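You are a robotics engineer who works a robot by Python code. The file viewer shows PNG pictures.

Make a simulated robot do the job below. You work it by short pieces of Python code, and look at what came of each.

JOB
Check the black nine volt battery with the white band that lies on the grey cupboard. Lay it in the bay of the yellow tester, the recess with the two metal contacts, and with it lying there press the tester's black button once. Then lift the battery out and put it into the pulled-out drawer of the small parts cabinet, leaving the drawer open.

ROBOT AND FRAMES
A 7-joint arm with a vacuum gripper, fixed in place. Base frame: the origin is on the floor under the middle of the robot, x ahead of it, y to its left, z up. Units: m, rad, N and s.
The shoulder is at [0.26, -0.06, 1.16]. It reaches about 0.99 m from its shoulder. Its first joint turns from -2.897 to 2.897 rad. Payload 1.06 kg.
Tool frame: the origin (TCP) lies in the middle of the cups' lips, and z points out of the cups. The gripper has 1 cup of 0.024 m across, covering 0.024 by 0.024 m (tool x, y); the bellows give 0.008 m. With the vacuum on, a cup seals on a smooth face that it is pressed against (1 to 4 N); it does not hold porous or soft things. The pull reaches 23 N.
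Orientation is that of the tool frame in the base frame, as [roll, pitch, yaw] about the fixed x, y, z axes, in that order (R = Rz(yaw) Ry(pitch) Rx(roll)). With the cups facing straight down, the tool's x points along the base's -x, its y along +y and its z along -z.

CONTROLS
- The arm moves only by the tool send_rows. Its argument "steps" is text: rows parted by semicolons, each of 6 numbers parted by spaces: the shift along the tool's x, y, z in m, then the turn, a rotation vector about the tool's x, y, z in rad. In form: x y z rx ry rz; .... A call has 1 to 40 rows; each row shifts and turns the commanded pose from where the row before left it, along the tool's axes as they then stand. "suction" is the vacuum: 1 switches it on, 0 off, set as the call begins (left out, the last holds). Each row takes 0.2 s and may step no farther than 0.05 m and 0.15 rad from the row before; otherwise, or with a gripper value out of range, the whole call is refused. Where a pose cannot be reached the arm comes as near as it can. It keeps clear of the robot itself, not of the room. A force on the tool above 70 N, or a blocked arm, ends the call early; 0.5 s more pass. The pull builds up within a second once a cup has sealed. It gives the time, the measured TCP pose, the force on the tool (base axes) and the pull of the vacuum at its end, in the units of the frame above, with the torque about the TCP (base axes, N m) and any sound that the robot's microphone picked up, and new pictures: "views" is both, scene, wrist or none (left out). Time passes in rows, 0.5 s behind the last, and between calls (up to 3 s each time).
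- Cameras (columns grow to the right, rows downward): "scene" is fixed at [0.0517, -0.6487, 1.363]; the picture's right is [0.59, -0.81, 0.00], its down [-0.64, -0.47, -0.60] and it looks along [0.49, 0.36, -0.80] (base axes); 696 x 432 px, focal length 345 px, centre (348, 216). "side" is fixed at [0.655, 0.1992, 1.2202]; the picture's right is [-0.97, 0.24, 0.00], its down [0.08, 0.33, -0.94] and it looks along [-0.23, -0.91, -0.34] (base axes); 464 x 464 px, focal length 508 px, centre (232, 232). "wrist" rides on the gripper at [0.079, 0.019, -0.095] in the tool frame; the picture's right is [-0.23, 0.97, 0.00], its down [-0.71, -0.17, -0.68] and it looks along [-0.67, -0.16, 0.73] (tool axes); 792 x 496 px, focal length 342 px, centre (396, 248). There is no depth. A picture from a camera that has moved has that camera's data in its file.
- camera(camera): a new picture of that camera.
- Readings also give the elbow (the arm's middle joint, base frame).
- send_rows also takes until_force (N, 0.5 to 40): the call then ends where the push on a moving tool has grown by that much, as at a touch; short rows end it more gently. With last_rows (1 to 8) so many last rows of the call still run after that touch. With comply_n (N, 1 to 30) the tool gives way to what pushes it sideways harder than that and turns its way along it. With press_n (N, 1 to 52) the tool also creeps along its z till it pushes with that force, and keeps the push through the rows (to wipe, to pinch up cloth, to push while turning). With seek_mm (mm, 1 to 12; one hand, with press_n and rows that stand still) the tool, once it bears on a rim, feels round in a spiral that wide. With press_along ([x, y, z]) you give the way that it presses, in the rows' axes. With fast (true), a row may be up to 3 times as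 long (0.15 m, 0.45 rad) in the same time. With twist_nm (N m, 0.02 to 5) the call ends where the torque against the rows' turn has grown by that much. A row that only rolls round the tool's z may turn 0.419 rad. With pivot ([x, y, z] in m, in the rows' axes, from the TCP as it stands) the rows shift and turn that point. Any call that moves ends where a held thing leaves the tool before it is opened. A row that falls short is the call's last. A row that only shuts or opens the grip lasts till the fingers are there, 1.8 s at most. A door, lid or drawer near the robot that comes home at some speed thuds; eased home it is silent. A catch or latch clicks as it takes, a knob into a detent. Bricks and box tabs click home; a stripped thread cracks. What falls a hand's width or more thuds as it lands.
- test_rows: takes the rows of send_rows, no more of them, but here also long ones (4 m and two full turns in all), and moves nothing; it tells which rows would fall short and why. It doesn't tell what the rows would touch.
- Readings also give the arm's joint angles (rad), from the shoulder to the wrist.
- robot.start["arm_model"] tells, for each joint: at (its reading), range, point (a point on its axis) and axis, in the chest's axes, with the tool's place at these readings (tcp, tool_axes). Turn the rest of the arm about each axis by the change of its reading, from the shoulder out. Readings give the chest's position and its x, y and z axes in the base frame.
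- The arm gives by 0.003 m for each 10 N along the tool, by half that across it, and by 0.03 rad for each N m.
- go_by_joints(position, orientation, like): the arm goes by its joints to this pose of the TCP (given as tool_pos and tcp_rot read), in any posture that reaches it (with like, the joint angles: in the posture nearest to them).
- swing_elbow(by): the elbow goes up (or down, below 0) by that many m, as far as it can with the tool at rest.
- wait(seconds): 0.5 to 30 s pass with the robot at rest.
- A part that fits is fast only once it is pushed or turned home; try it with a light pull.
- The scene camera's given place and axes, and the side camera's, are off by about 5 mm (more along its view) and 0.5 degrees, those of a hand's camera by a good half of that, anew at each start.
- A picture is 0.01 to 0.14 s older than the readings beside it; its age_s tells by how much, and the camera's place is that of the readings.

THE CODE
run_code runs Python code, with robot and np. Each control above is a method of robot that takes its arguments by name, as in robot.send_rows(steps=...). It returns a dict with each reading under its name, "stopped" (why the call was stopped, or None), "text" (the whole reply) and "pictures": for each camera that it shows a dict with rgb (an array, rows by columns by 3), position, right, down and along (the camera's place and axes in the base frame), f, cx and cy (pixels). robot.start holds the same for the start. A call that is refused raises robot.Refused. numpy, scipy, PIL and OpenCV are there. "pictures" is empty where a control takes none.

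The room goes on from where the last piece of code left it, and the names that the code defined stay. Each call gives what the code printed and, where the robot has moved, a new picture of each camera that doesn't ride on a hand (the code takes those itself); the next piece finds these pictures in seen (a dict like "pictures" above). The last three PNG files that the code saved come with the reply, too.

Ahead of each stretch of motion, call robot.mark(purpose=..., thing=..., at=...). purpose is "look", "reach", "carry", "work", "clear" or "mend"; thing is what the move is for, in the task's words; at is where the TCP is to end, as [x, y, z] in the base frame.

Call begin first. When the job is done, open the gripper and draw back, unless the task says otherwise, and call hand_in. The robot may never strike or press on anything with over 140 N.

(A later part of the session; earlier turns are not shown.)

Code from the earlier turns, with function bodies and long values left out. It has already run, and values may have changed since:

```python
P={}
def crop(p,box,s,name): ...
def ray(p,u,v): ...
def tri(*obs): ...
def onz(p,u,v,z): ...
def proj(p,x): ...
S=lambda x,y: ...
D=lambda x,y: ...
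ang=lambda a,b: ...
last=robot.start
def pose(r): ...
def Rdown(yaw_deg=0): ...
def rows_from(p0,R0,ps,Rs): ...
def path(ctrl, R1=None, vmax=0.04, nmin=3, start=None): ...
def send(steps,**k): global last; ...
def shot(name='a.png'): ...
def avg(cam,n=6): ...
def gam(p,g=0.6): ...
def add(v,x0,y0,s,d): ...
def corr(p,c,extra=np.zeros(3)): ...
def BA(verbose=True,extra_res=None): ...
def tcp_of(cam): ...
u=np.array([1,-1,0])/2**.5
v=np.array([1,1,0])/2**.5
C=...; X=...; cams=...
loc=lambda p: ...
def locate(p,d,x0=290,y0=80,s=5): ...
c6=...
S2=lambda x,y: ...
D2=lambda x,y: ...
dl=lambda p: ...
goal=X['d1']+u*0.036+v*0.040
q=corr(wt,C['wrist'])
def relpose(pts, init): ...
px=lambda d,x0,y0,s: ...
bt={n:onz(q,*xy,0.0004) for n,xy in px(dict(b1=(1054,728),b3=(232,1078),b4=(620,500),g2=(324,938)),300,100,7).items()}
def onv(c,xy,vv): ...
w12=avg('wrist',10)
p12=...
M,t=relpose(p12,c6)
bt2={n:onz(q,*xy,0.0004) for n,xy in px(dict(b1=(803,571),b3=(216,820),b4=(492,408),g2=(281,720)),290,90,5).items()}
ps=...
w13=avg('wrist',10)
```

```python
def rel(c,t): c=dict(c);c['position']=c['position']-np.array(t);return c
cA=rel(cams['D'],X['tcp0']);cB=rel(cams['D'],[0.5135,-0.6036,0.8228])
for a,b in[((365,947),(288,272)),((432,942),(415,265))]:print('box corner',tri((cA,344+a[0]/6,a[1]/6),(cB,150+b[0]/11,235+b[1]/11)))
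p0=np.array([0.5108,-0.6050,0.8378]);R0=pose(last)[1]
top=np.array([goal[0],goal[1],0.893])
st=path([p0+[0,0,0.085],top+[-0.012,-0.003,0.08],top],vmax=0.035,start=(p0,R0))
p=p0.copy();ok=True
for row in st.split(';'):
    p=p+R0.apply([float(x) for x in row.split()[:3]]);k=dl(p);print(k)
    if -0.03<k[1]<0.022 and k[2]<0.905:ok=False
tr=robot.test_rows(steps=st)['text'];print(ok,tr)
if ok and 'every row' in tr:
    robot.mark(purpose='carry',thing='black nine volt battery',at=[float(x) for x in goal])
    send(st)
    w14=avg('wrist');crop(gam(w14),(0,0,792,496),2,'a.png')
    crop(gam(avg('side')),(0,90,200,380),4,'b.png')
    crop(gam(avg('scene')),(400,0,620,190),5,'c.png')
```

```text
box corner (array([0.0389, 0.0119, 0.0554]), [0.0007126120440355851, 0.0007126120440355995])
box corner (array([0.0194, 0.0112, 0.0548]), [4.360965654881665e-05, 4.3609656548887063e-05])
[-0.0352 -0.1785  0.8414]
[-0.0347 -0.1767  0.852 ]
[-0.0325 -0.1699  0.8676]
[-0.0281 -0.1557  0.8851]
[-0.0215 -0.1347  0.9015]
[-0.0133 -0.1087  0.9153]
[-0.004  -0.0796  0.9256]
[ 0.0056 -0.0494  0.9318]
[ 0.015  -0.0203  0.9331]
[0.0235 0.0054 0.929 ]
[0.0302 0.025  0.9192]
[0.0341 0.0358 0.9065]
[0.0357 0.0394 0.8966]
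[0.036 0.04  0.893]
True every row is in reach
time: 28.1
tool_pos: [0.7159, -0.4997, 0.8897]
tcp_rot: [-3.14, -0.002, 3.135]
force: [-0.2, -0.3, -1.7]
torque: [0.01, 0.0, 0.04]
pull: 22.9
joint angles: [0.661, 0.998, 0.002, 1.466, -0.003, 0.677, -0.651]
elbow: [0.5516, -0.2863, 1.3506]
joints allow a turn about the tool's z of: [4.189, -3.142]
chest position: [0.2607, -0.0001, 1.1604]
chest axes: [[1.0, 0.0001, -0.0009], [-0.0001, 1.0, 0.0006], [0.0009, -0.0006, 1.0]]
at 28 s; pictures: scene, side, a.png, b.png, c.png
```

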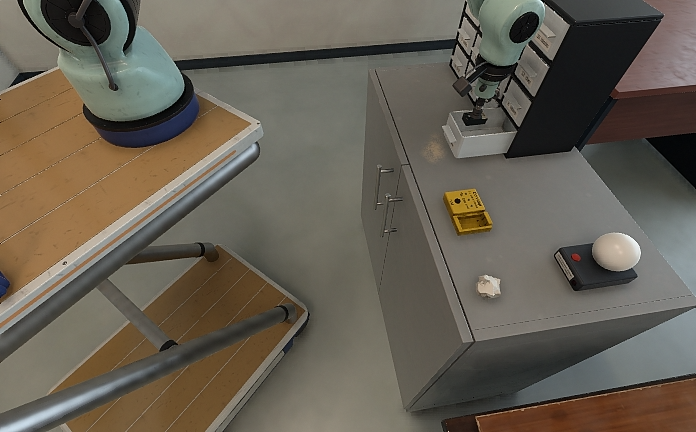

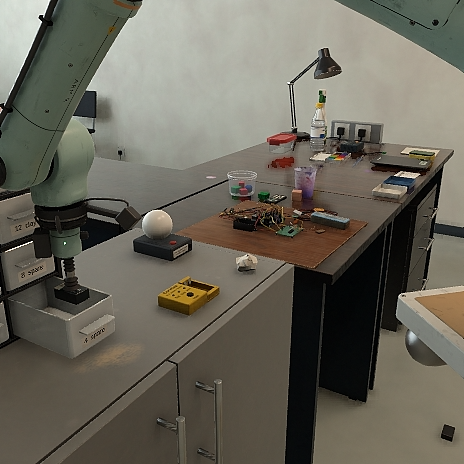

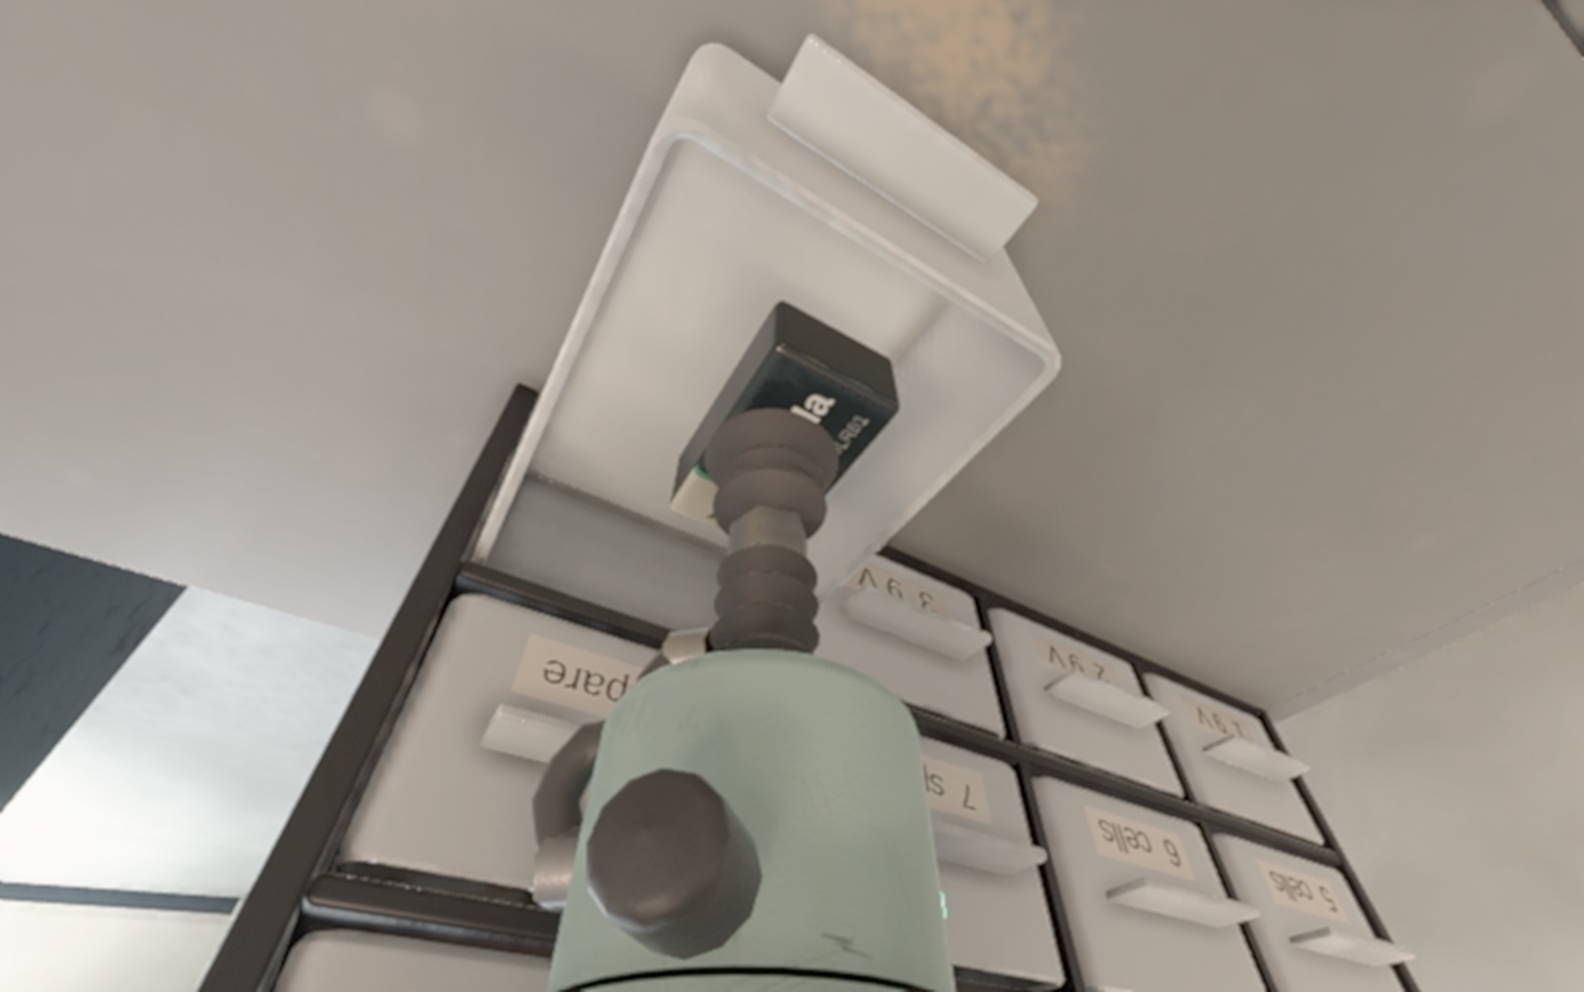

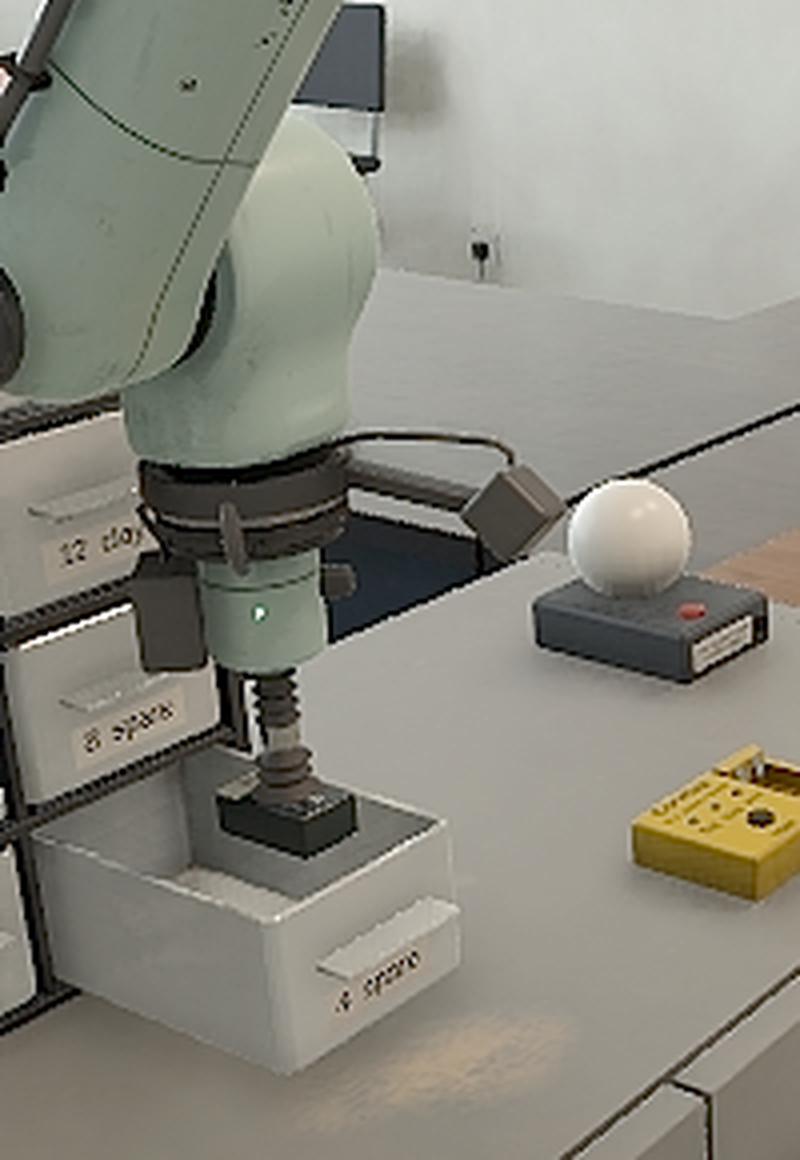

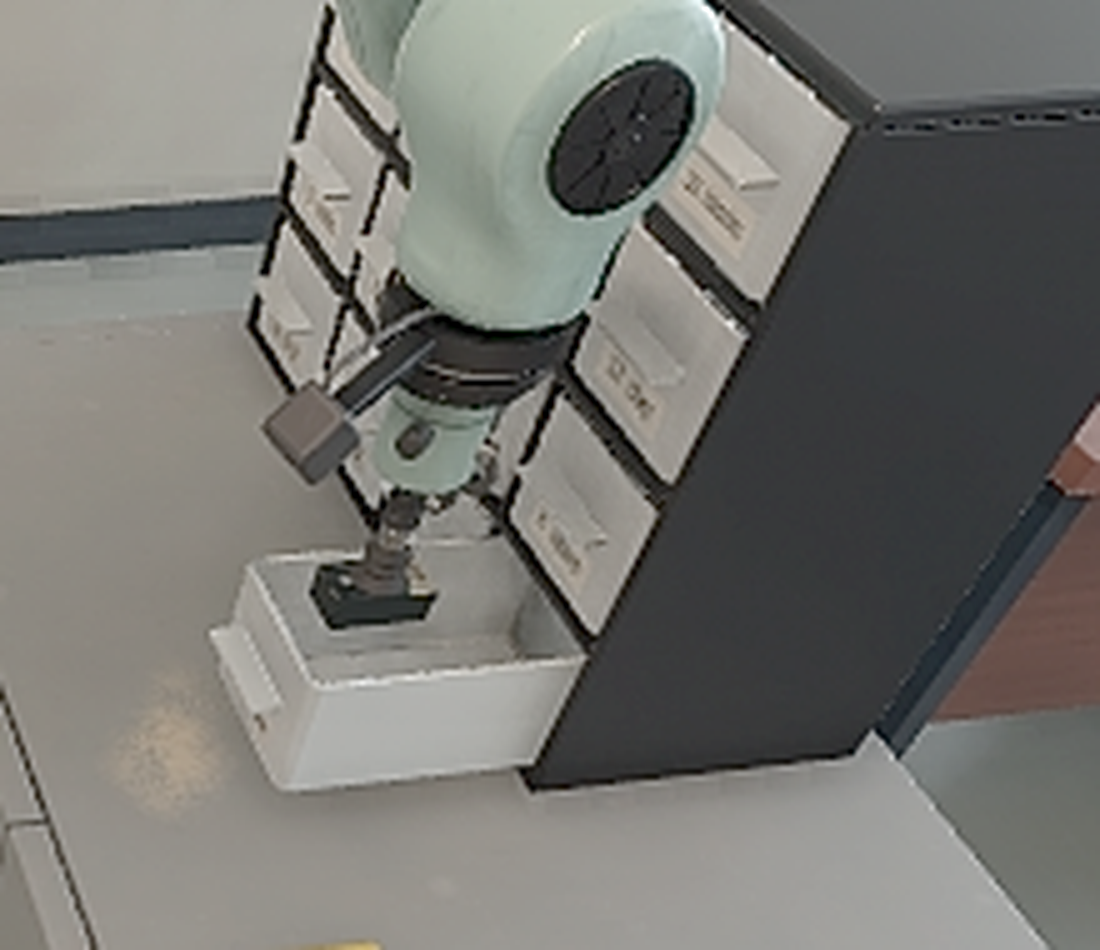

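```python
c14=corr(w14,C['wrist']);t14=tcp_of(c14)
rim=[dl(onz(c14,x/2,y/2,0.871)) for x,y in[(690,138),(1040,350),(560,395),(960,465)]]
print('tcp',dl(t14),'rim',rim)
o,d=ray(cams['S'],400+724/5,20/5);n=np.cross(d,v);n/=np.linalg.norm(n)
rad=abs((t14+[0,0,0.198]-o)@n);print('housing radius',rad)
if dl(t14)[0]+rad<0.095 and dl(t14)[0]-0.023>max(rim[0][0],rim[1][0])+0.005:
    send('0 0 0.006 0 0 0; 0 0 0.014 0 0 0; 0 0 0.016 0 0 0; 0 0 0.011 0 0 0; 0 0 0.005 0 0 0')
    if not last['stopped'] and last['force'][2]<2:
        send('0 0 0.004 0 0 0;'+';'.join(['0 0 0.0025 0 0 0']*5),until_force=2.5)
    crop(gam(avg('wrist')),(0,0,792,496),2,'a.png')
    crop(gam(avg('side')),(0,90,200,380),4,'b.png')
    crop(gam(avg('scene')),(400,0,620,190),5,'c.png')
```

```text
tcp [0.0366 0.0382 0.8906] rim [array([-0.0002,  0.0016,  0.871 ]), array([-0.001 ,  0.0767,  0.871 ]), array([ 0.0581, -0.0004,  0.871 ]), array([0.0299, 0.0829, 0.871 ])]
housing radius 0.04287259246785011
time: 29.4
tool_pos: [0.7154, -0.5002, 0.8403]
tcp_rot: [-3.14, -0.002, 3.135]
force: [0.5, 0.4, -0.3]
torque: [0.0, 0.03, 0.0]
pull: 22.7
joint angles: [0.663, 1.091, 0.003, 1.438, -0.007, 0.614, -0.649]
elbow: [0.5628, -0.2982, 1.3148]
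joints allow a turn about the tool's z of: [4.189, -3.142]
chest position: [0.2607, -0.0002, 1.1604]
chest axes: [[1.0, 0.0, -0.0009], [0.0, 1.0, 0.0006], [0.0009, -0.0006, 1.0]]
time: 31.0
tool_pos: [0.7155, -0.501, 0.829]
tcp_rot: [-3.14, 0.0, 3.135]
force: [0.1, -0.1, 0.5]
torque: [0.0, -0.01, 0.02]
pull: 23.6
joint angles: [0.665, 1.114, 0.005, 1.426, -0.009, 0.604, -0.648]
elbow: [0.5664, -0.2997, 1.3076]
joints allow a turn about the tool's z of: [4.189, -3.142]
chest position: [0.2607, -0.0002, 1.1604]
chest axes: [[1.0, 0.0, -0.0009], [0.0, 1.0, 0.0006], [0.0009, -0.0006, 1.0]]
stopped in row 5: the force on the tool changed by as much as was asked; the commanded pose now lies on the row's line, as far along as the tool got
at 31 s; pictures: scene, side, a.png, b.png, c.png
```

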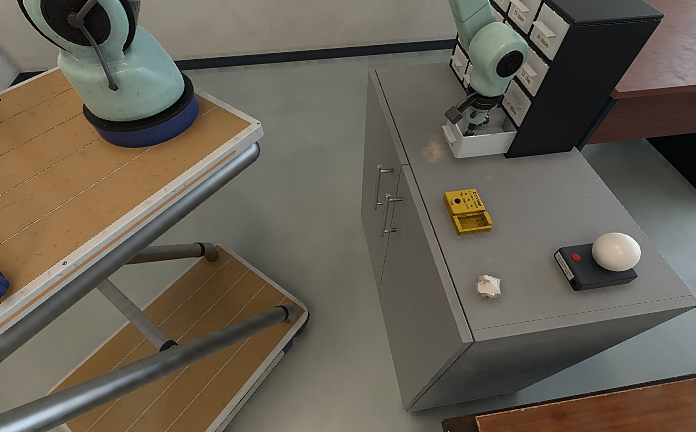

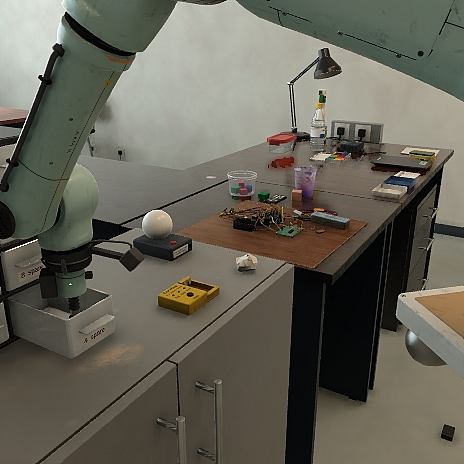

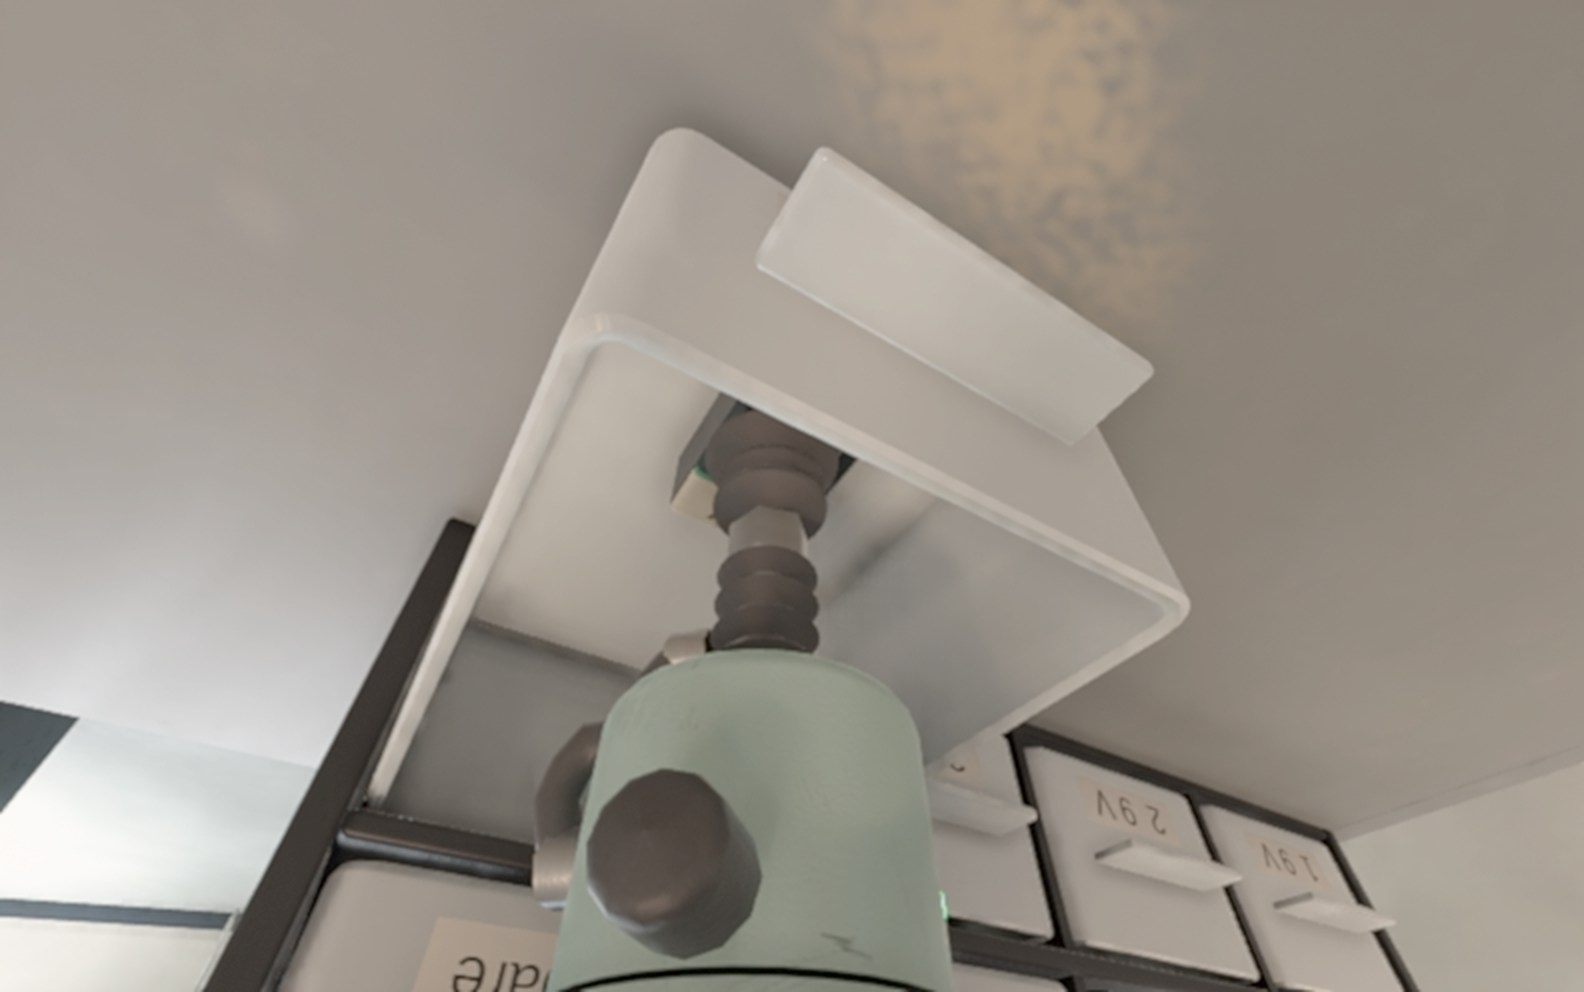

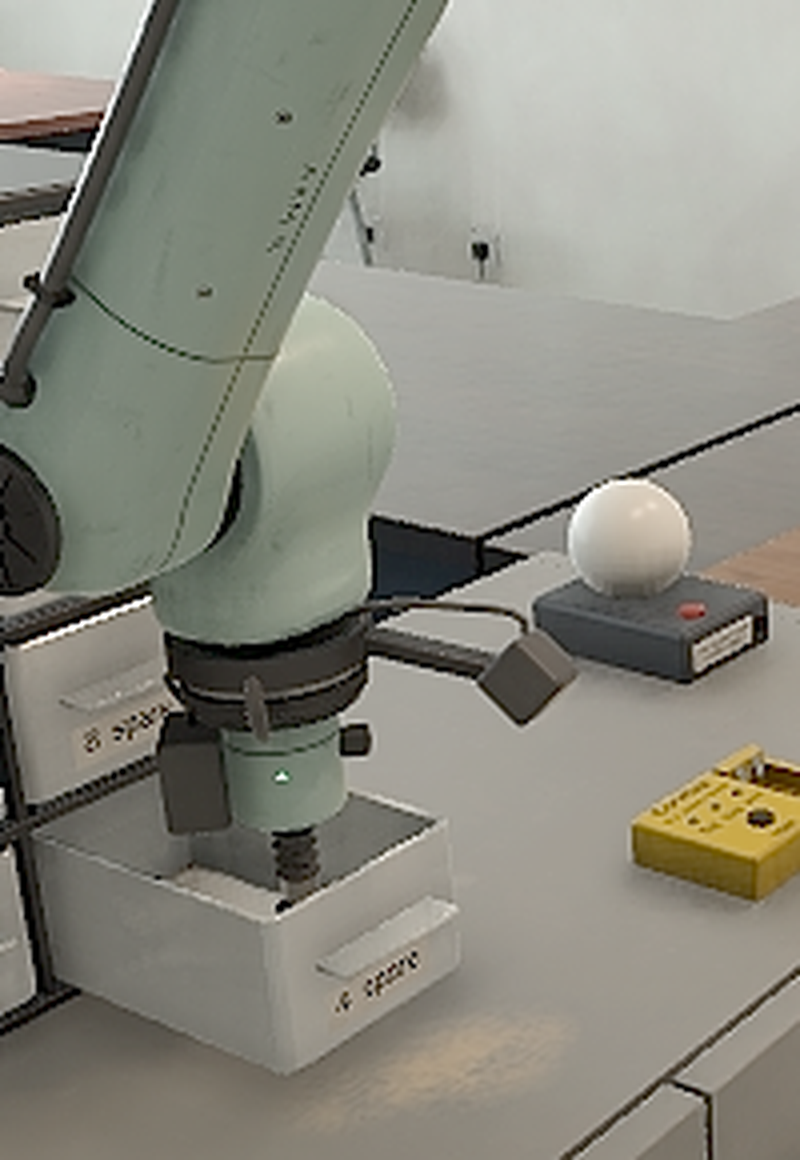

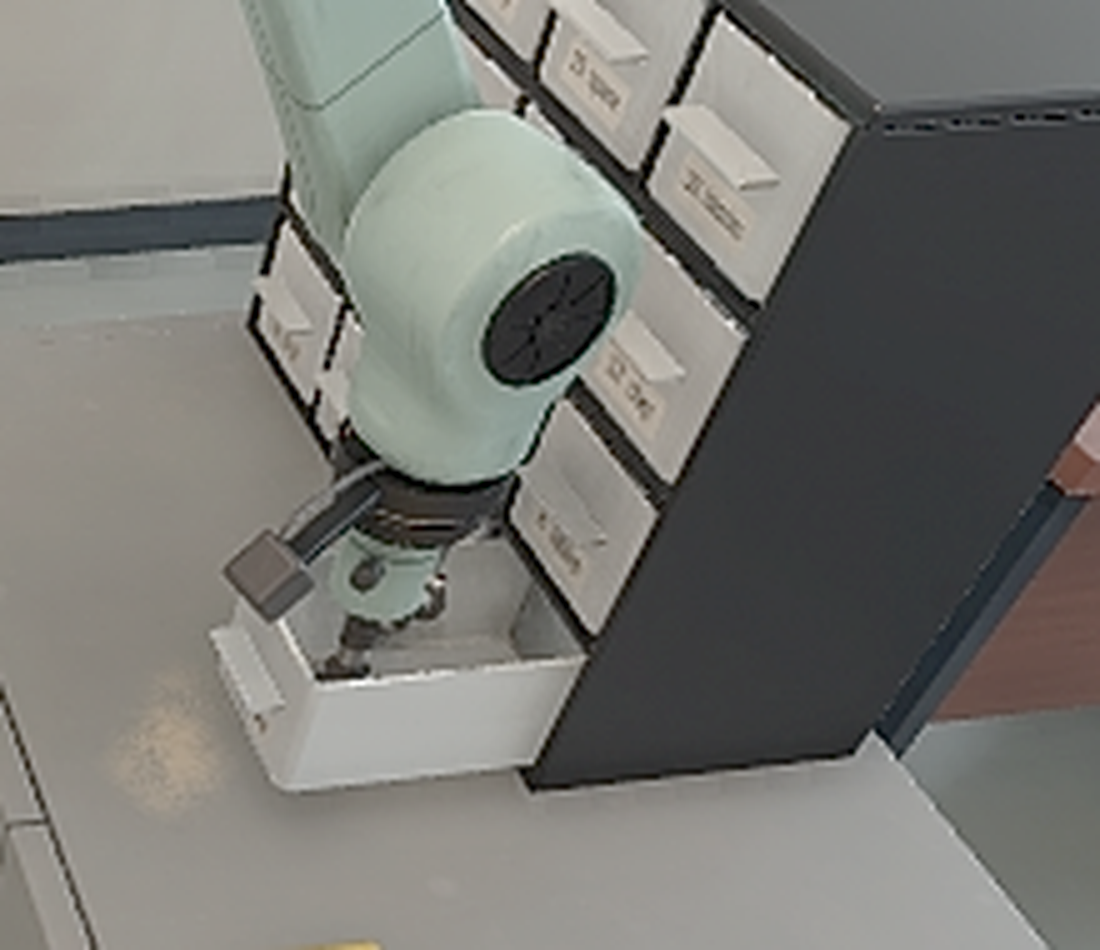

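```python
p0,R0=pose(last);end=p0-u*0.04+[0,0,0.17]
robot.mark(purpose='clear',thing='black nine volt battery',at=[float(x) for x in end])
send('0 0 0 0 0 0',suction=0)
if last['pull']>1.5: print(robot.wait(seconds=0.5)['text'])
send(path([p0+[0,0,0.08],p0+[0,0,0.13],end],vmax=0.035,start=(p0,R0)))
crop(gam(avg('wrist'),0.8),(0,0,792,496),2,'a.png')
a=avg('scene')['rgb'][90:320,420:660];b=P['scene']['rgb'][90:320,420:660]
crop(np.hstack([b,a]),(0,0,480,230),3,'b.png')
```

```text
time: 31.9
tool_pos: [0.7158, -0.5012, 0.8284]
tcp_rot: [3.141, -0.002, 3.135]
force: [-0.3, 0.4, -0.1]
mean force: [-0.1, 0.1, 0.36]
torque: [-0.01, 0.03, 0.0]
pull: 0.1
joint angles: [0.667, 1.112, 0.005, 1.426, -0.009, 0.604, -0.648]
elbow: [0.5667, -0.3016, 1.3065]
joints allow a turn about the tool's z of: [4.189, -3.142]
chest position: [0.2611, -0.0008, 1.1603]
chest axes: [[1.0, 0.0, -0.0012], [0.0, 1.0, 0.0011], [0.0012, -0.0011, 1.0]]
time: 34.0
tool_pos: [0.6865, -0.4726, 1.0017]
tcp_rot: [-3.14, -0.002, 3.135]
force: [-0.1, -0.4, 1.4]
torque: [0.0, 0.03, -0.01]
pull: 0.0
joint angles: [0.648, 0.74, -0.01, 1.641, 0.01, 0.761, -0.654]
elbow: [0.5028, -0.2464, 1.4389]
joints allow a turn about the tool's z of: [4.363, -3.142]
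chest position: [0.261, -0.0006, 1.1603]
chest axes: [[1.0, 0.0, -0.0011], [0.0, 1.0, 0.0009], [0.0011, -0.0009, 1.0]]
at 34 s; pictures: scene, side, a.png, b.png
```

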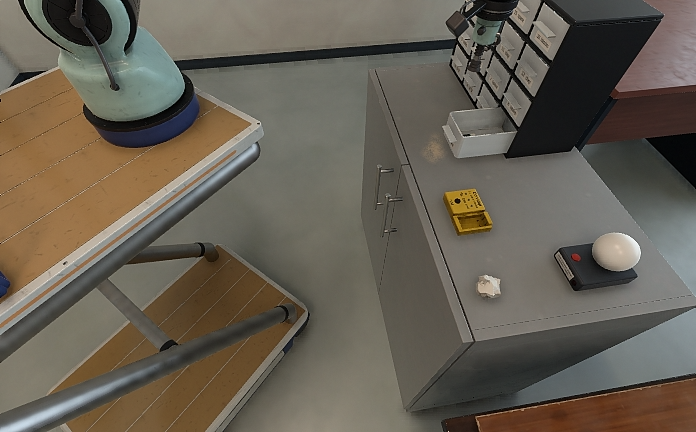

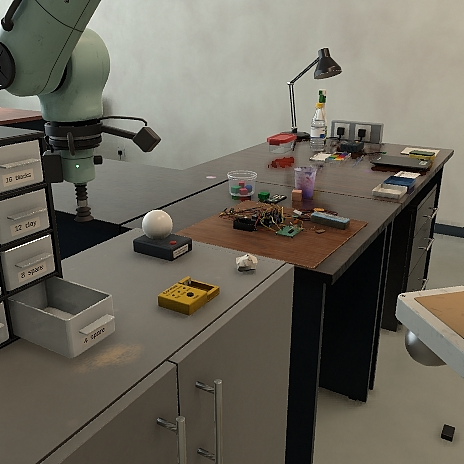

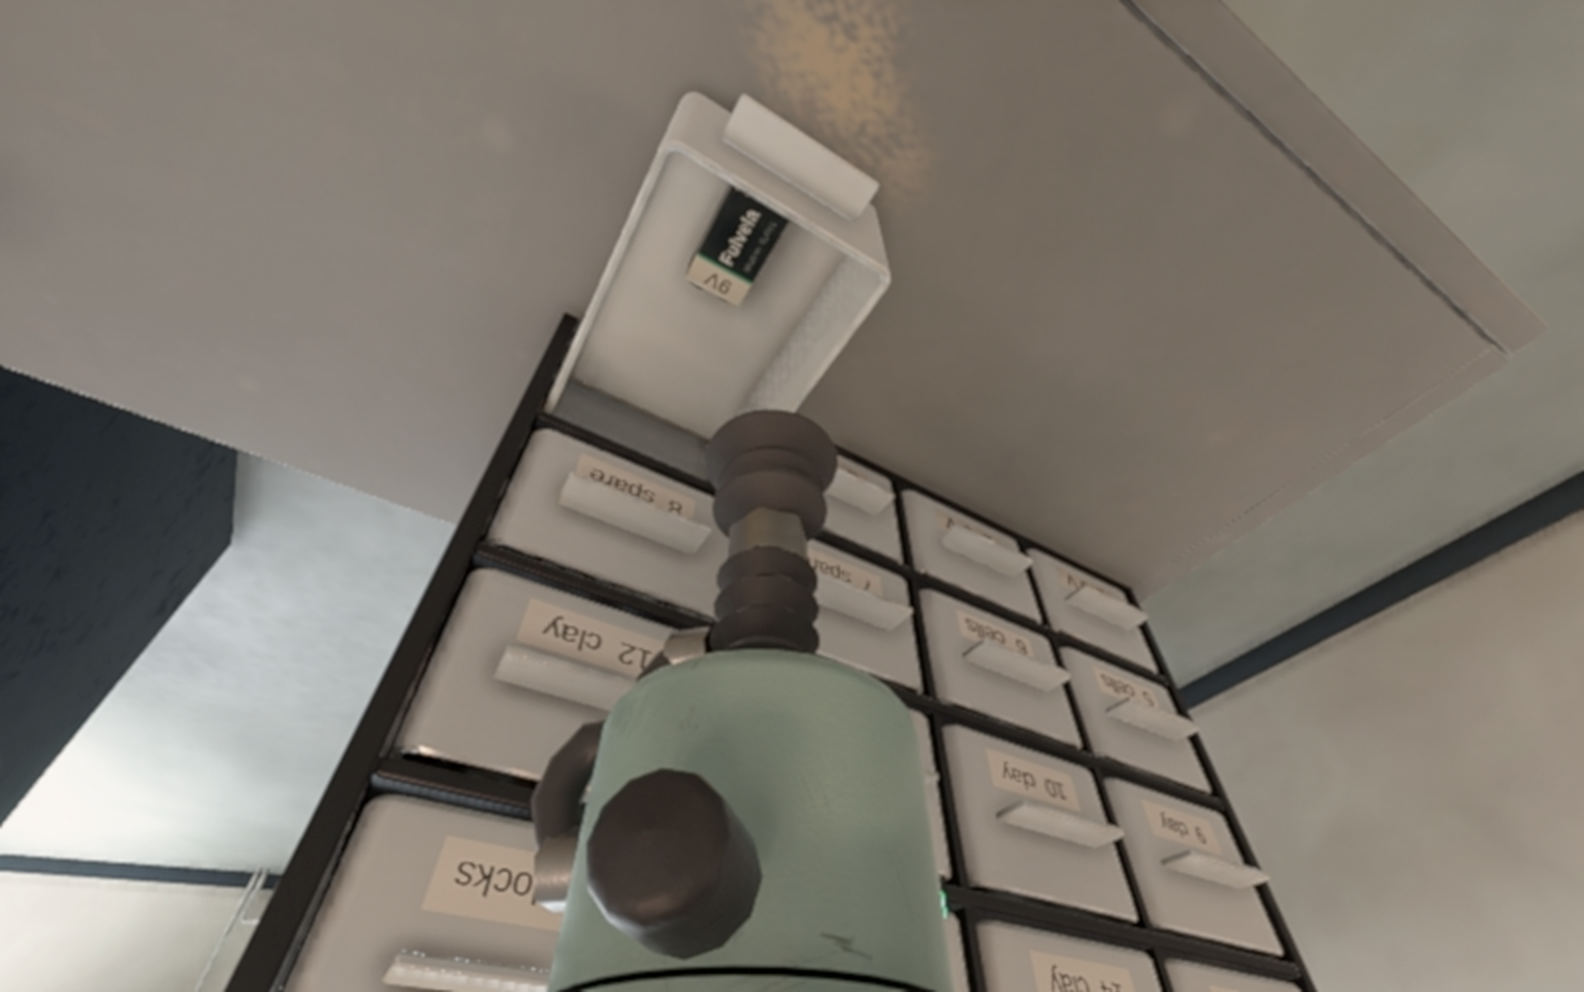

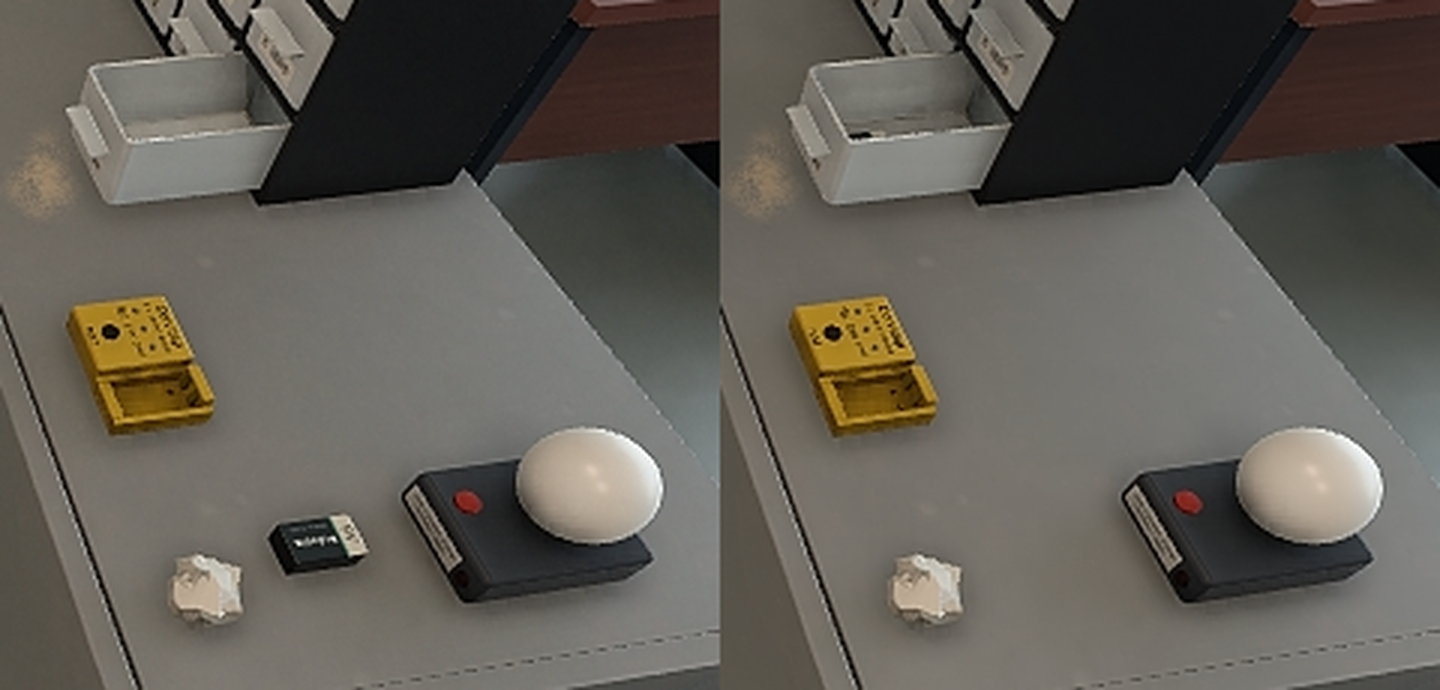

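Request:
hand_in()

```text
Handed in.
```

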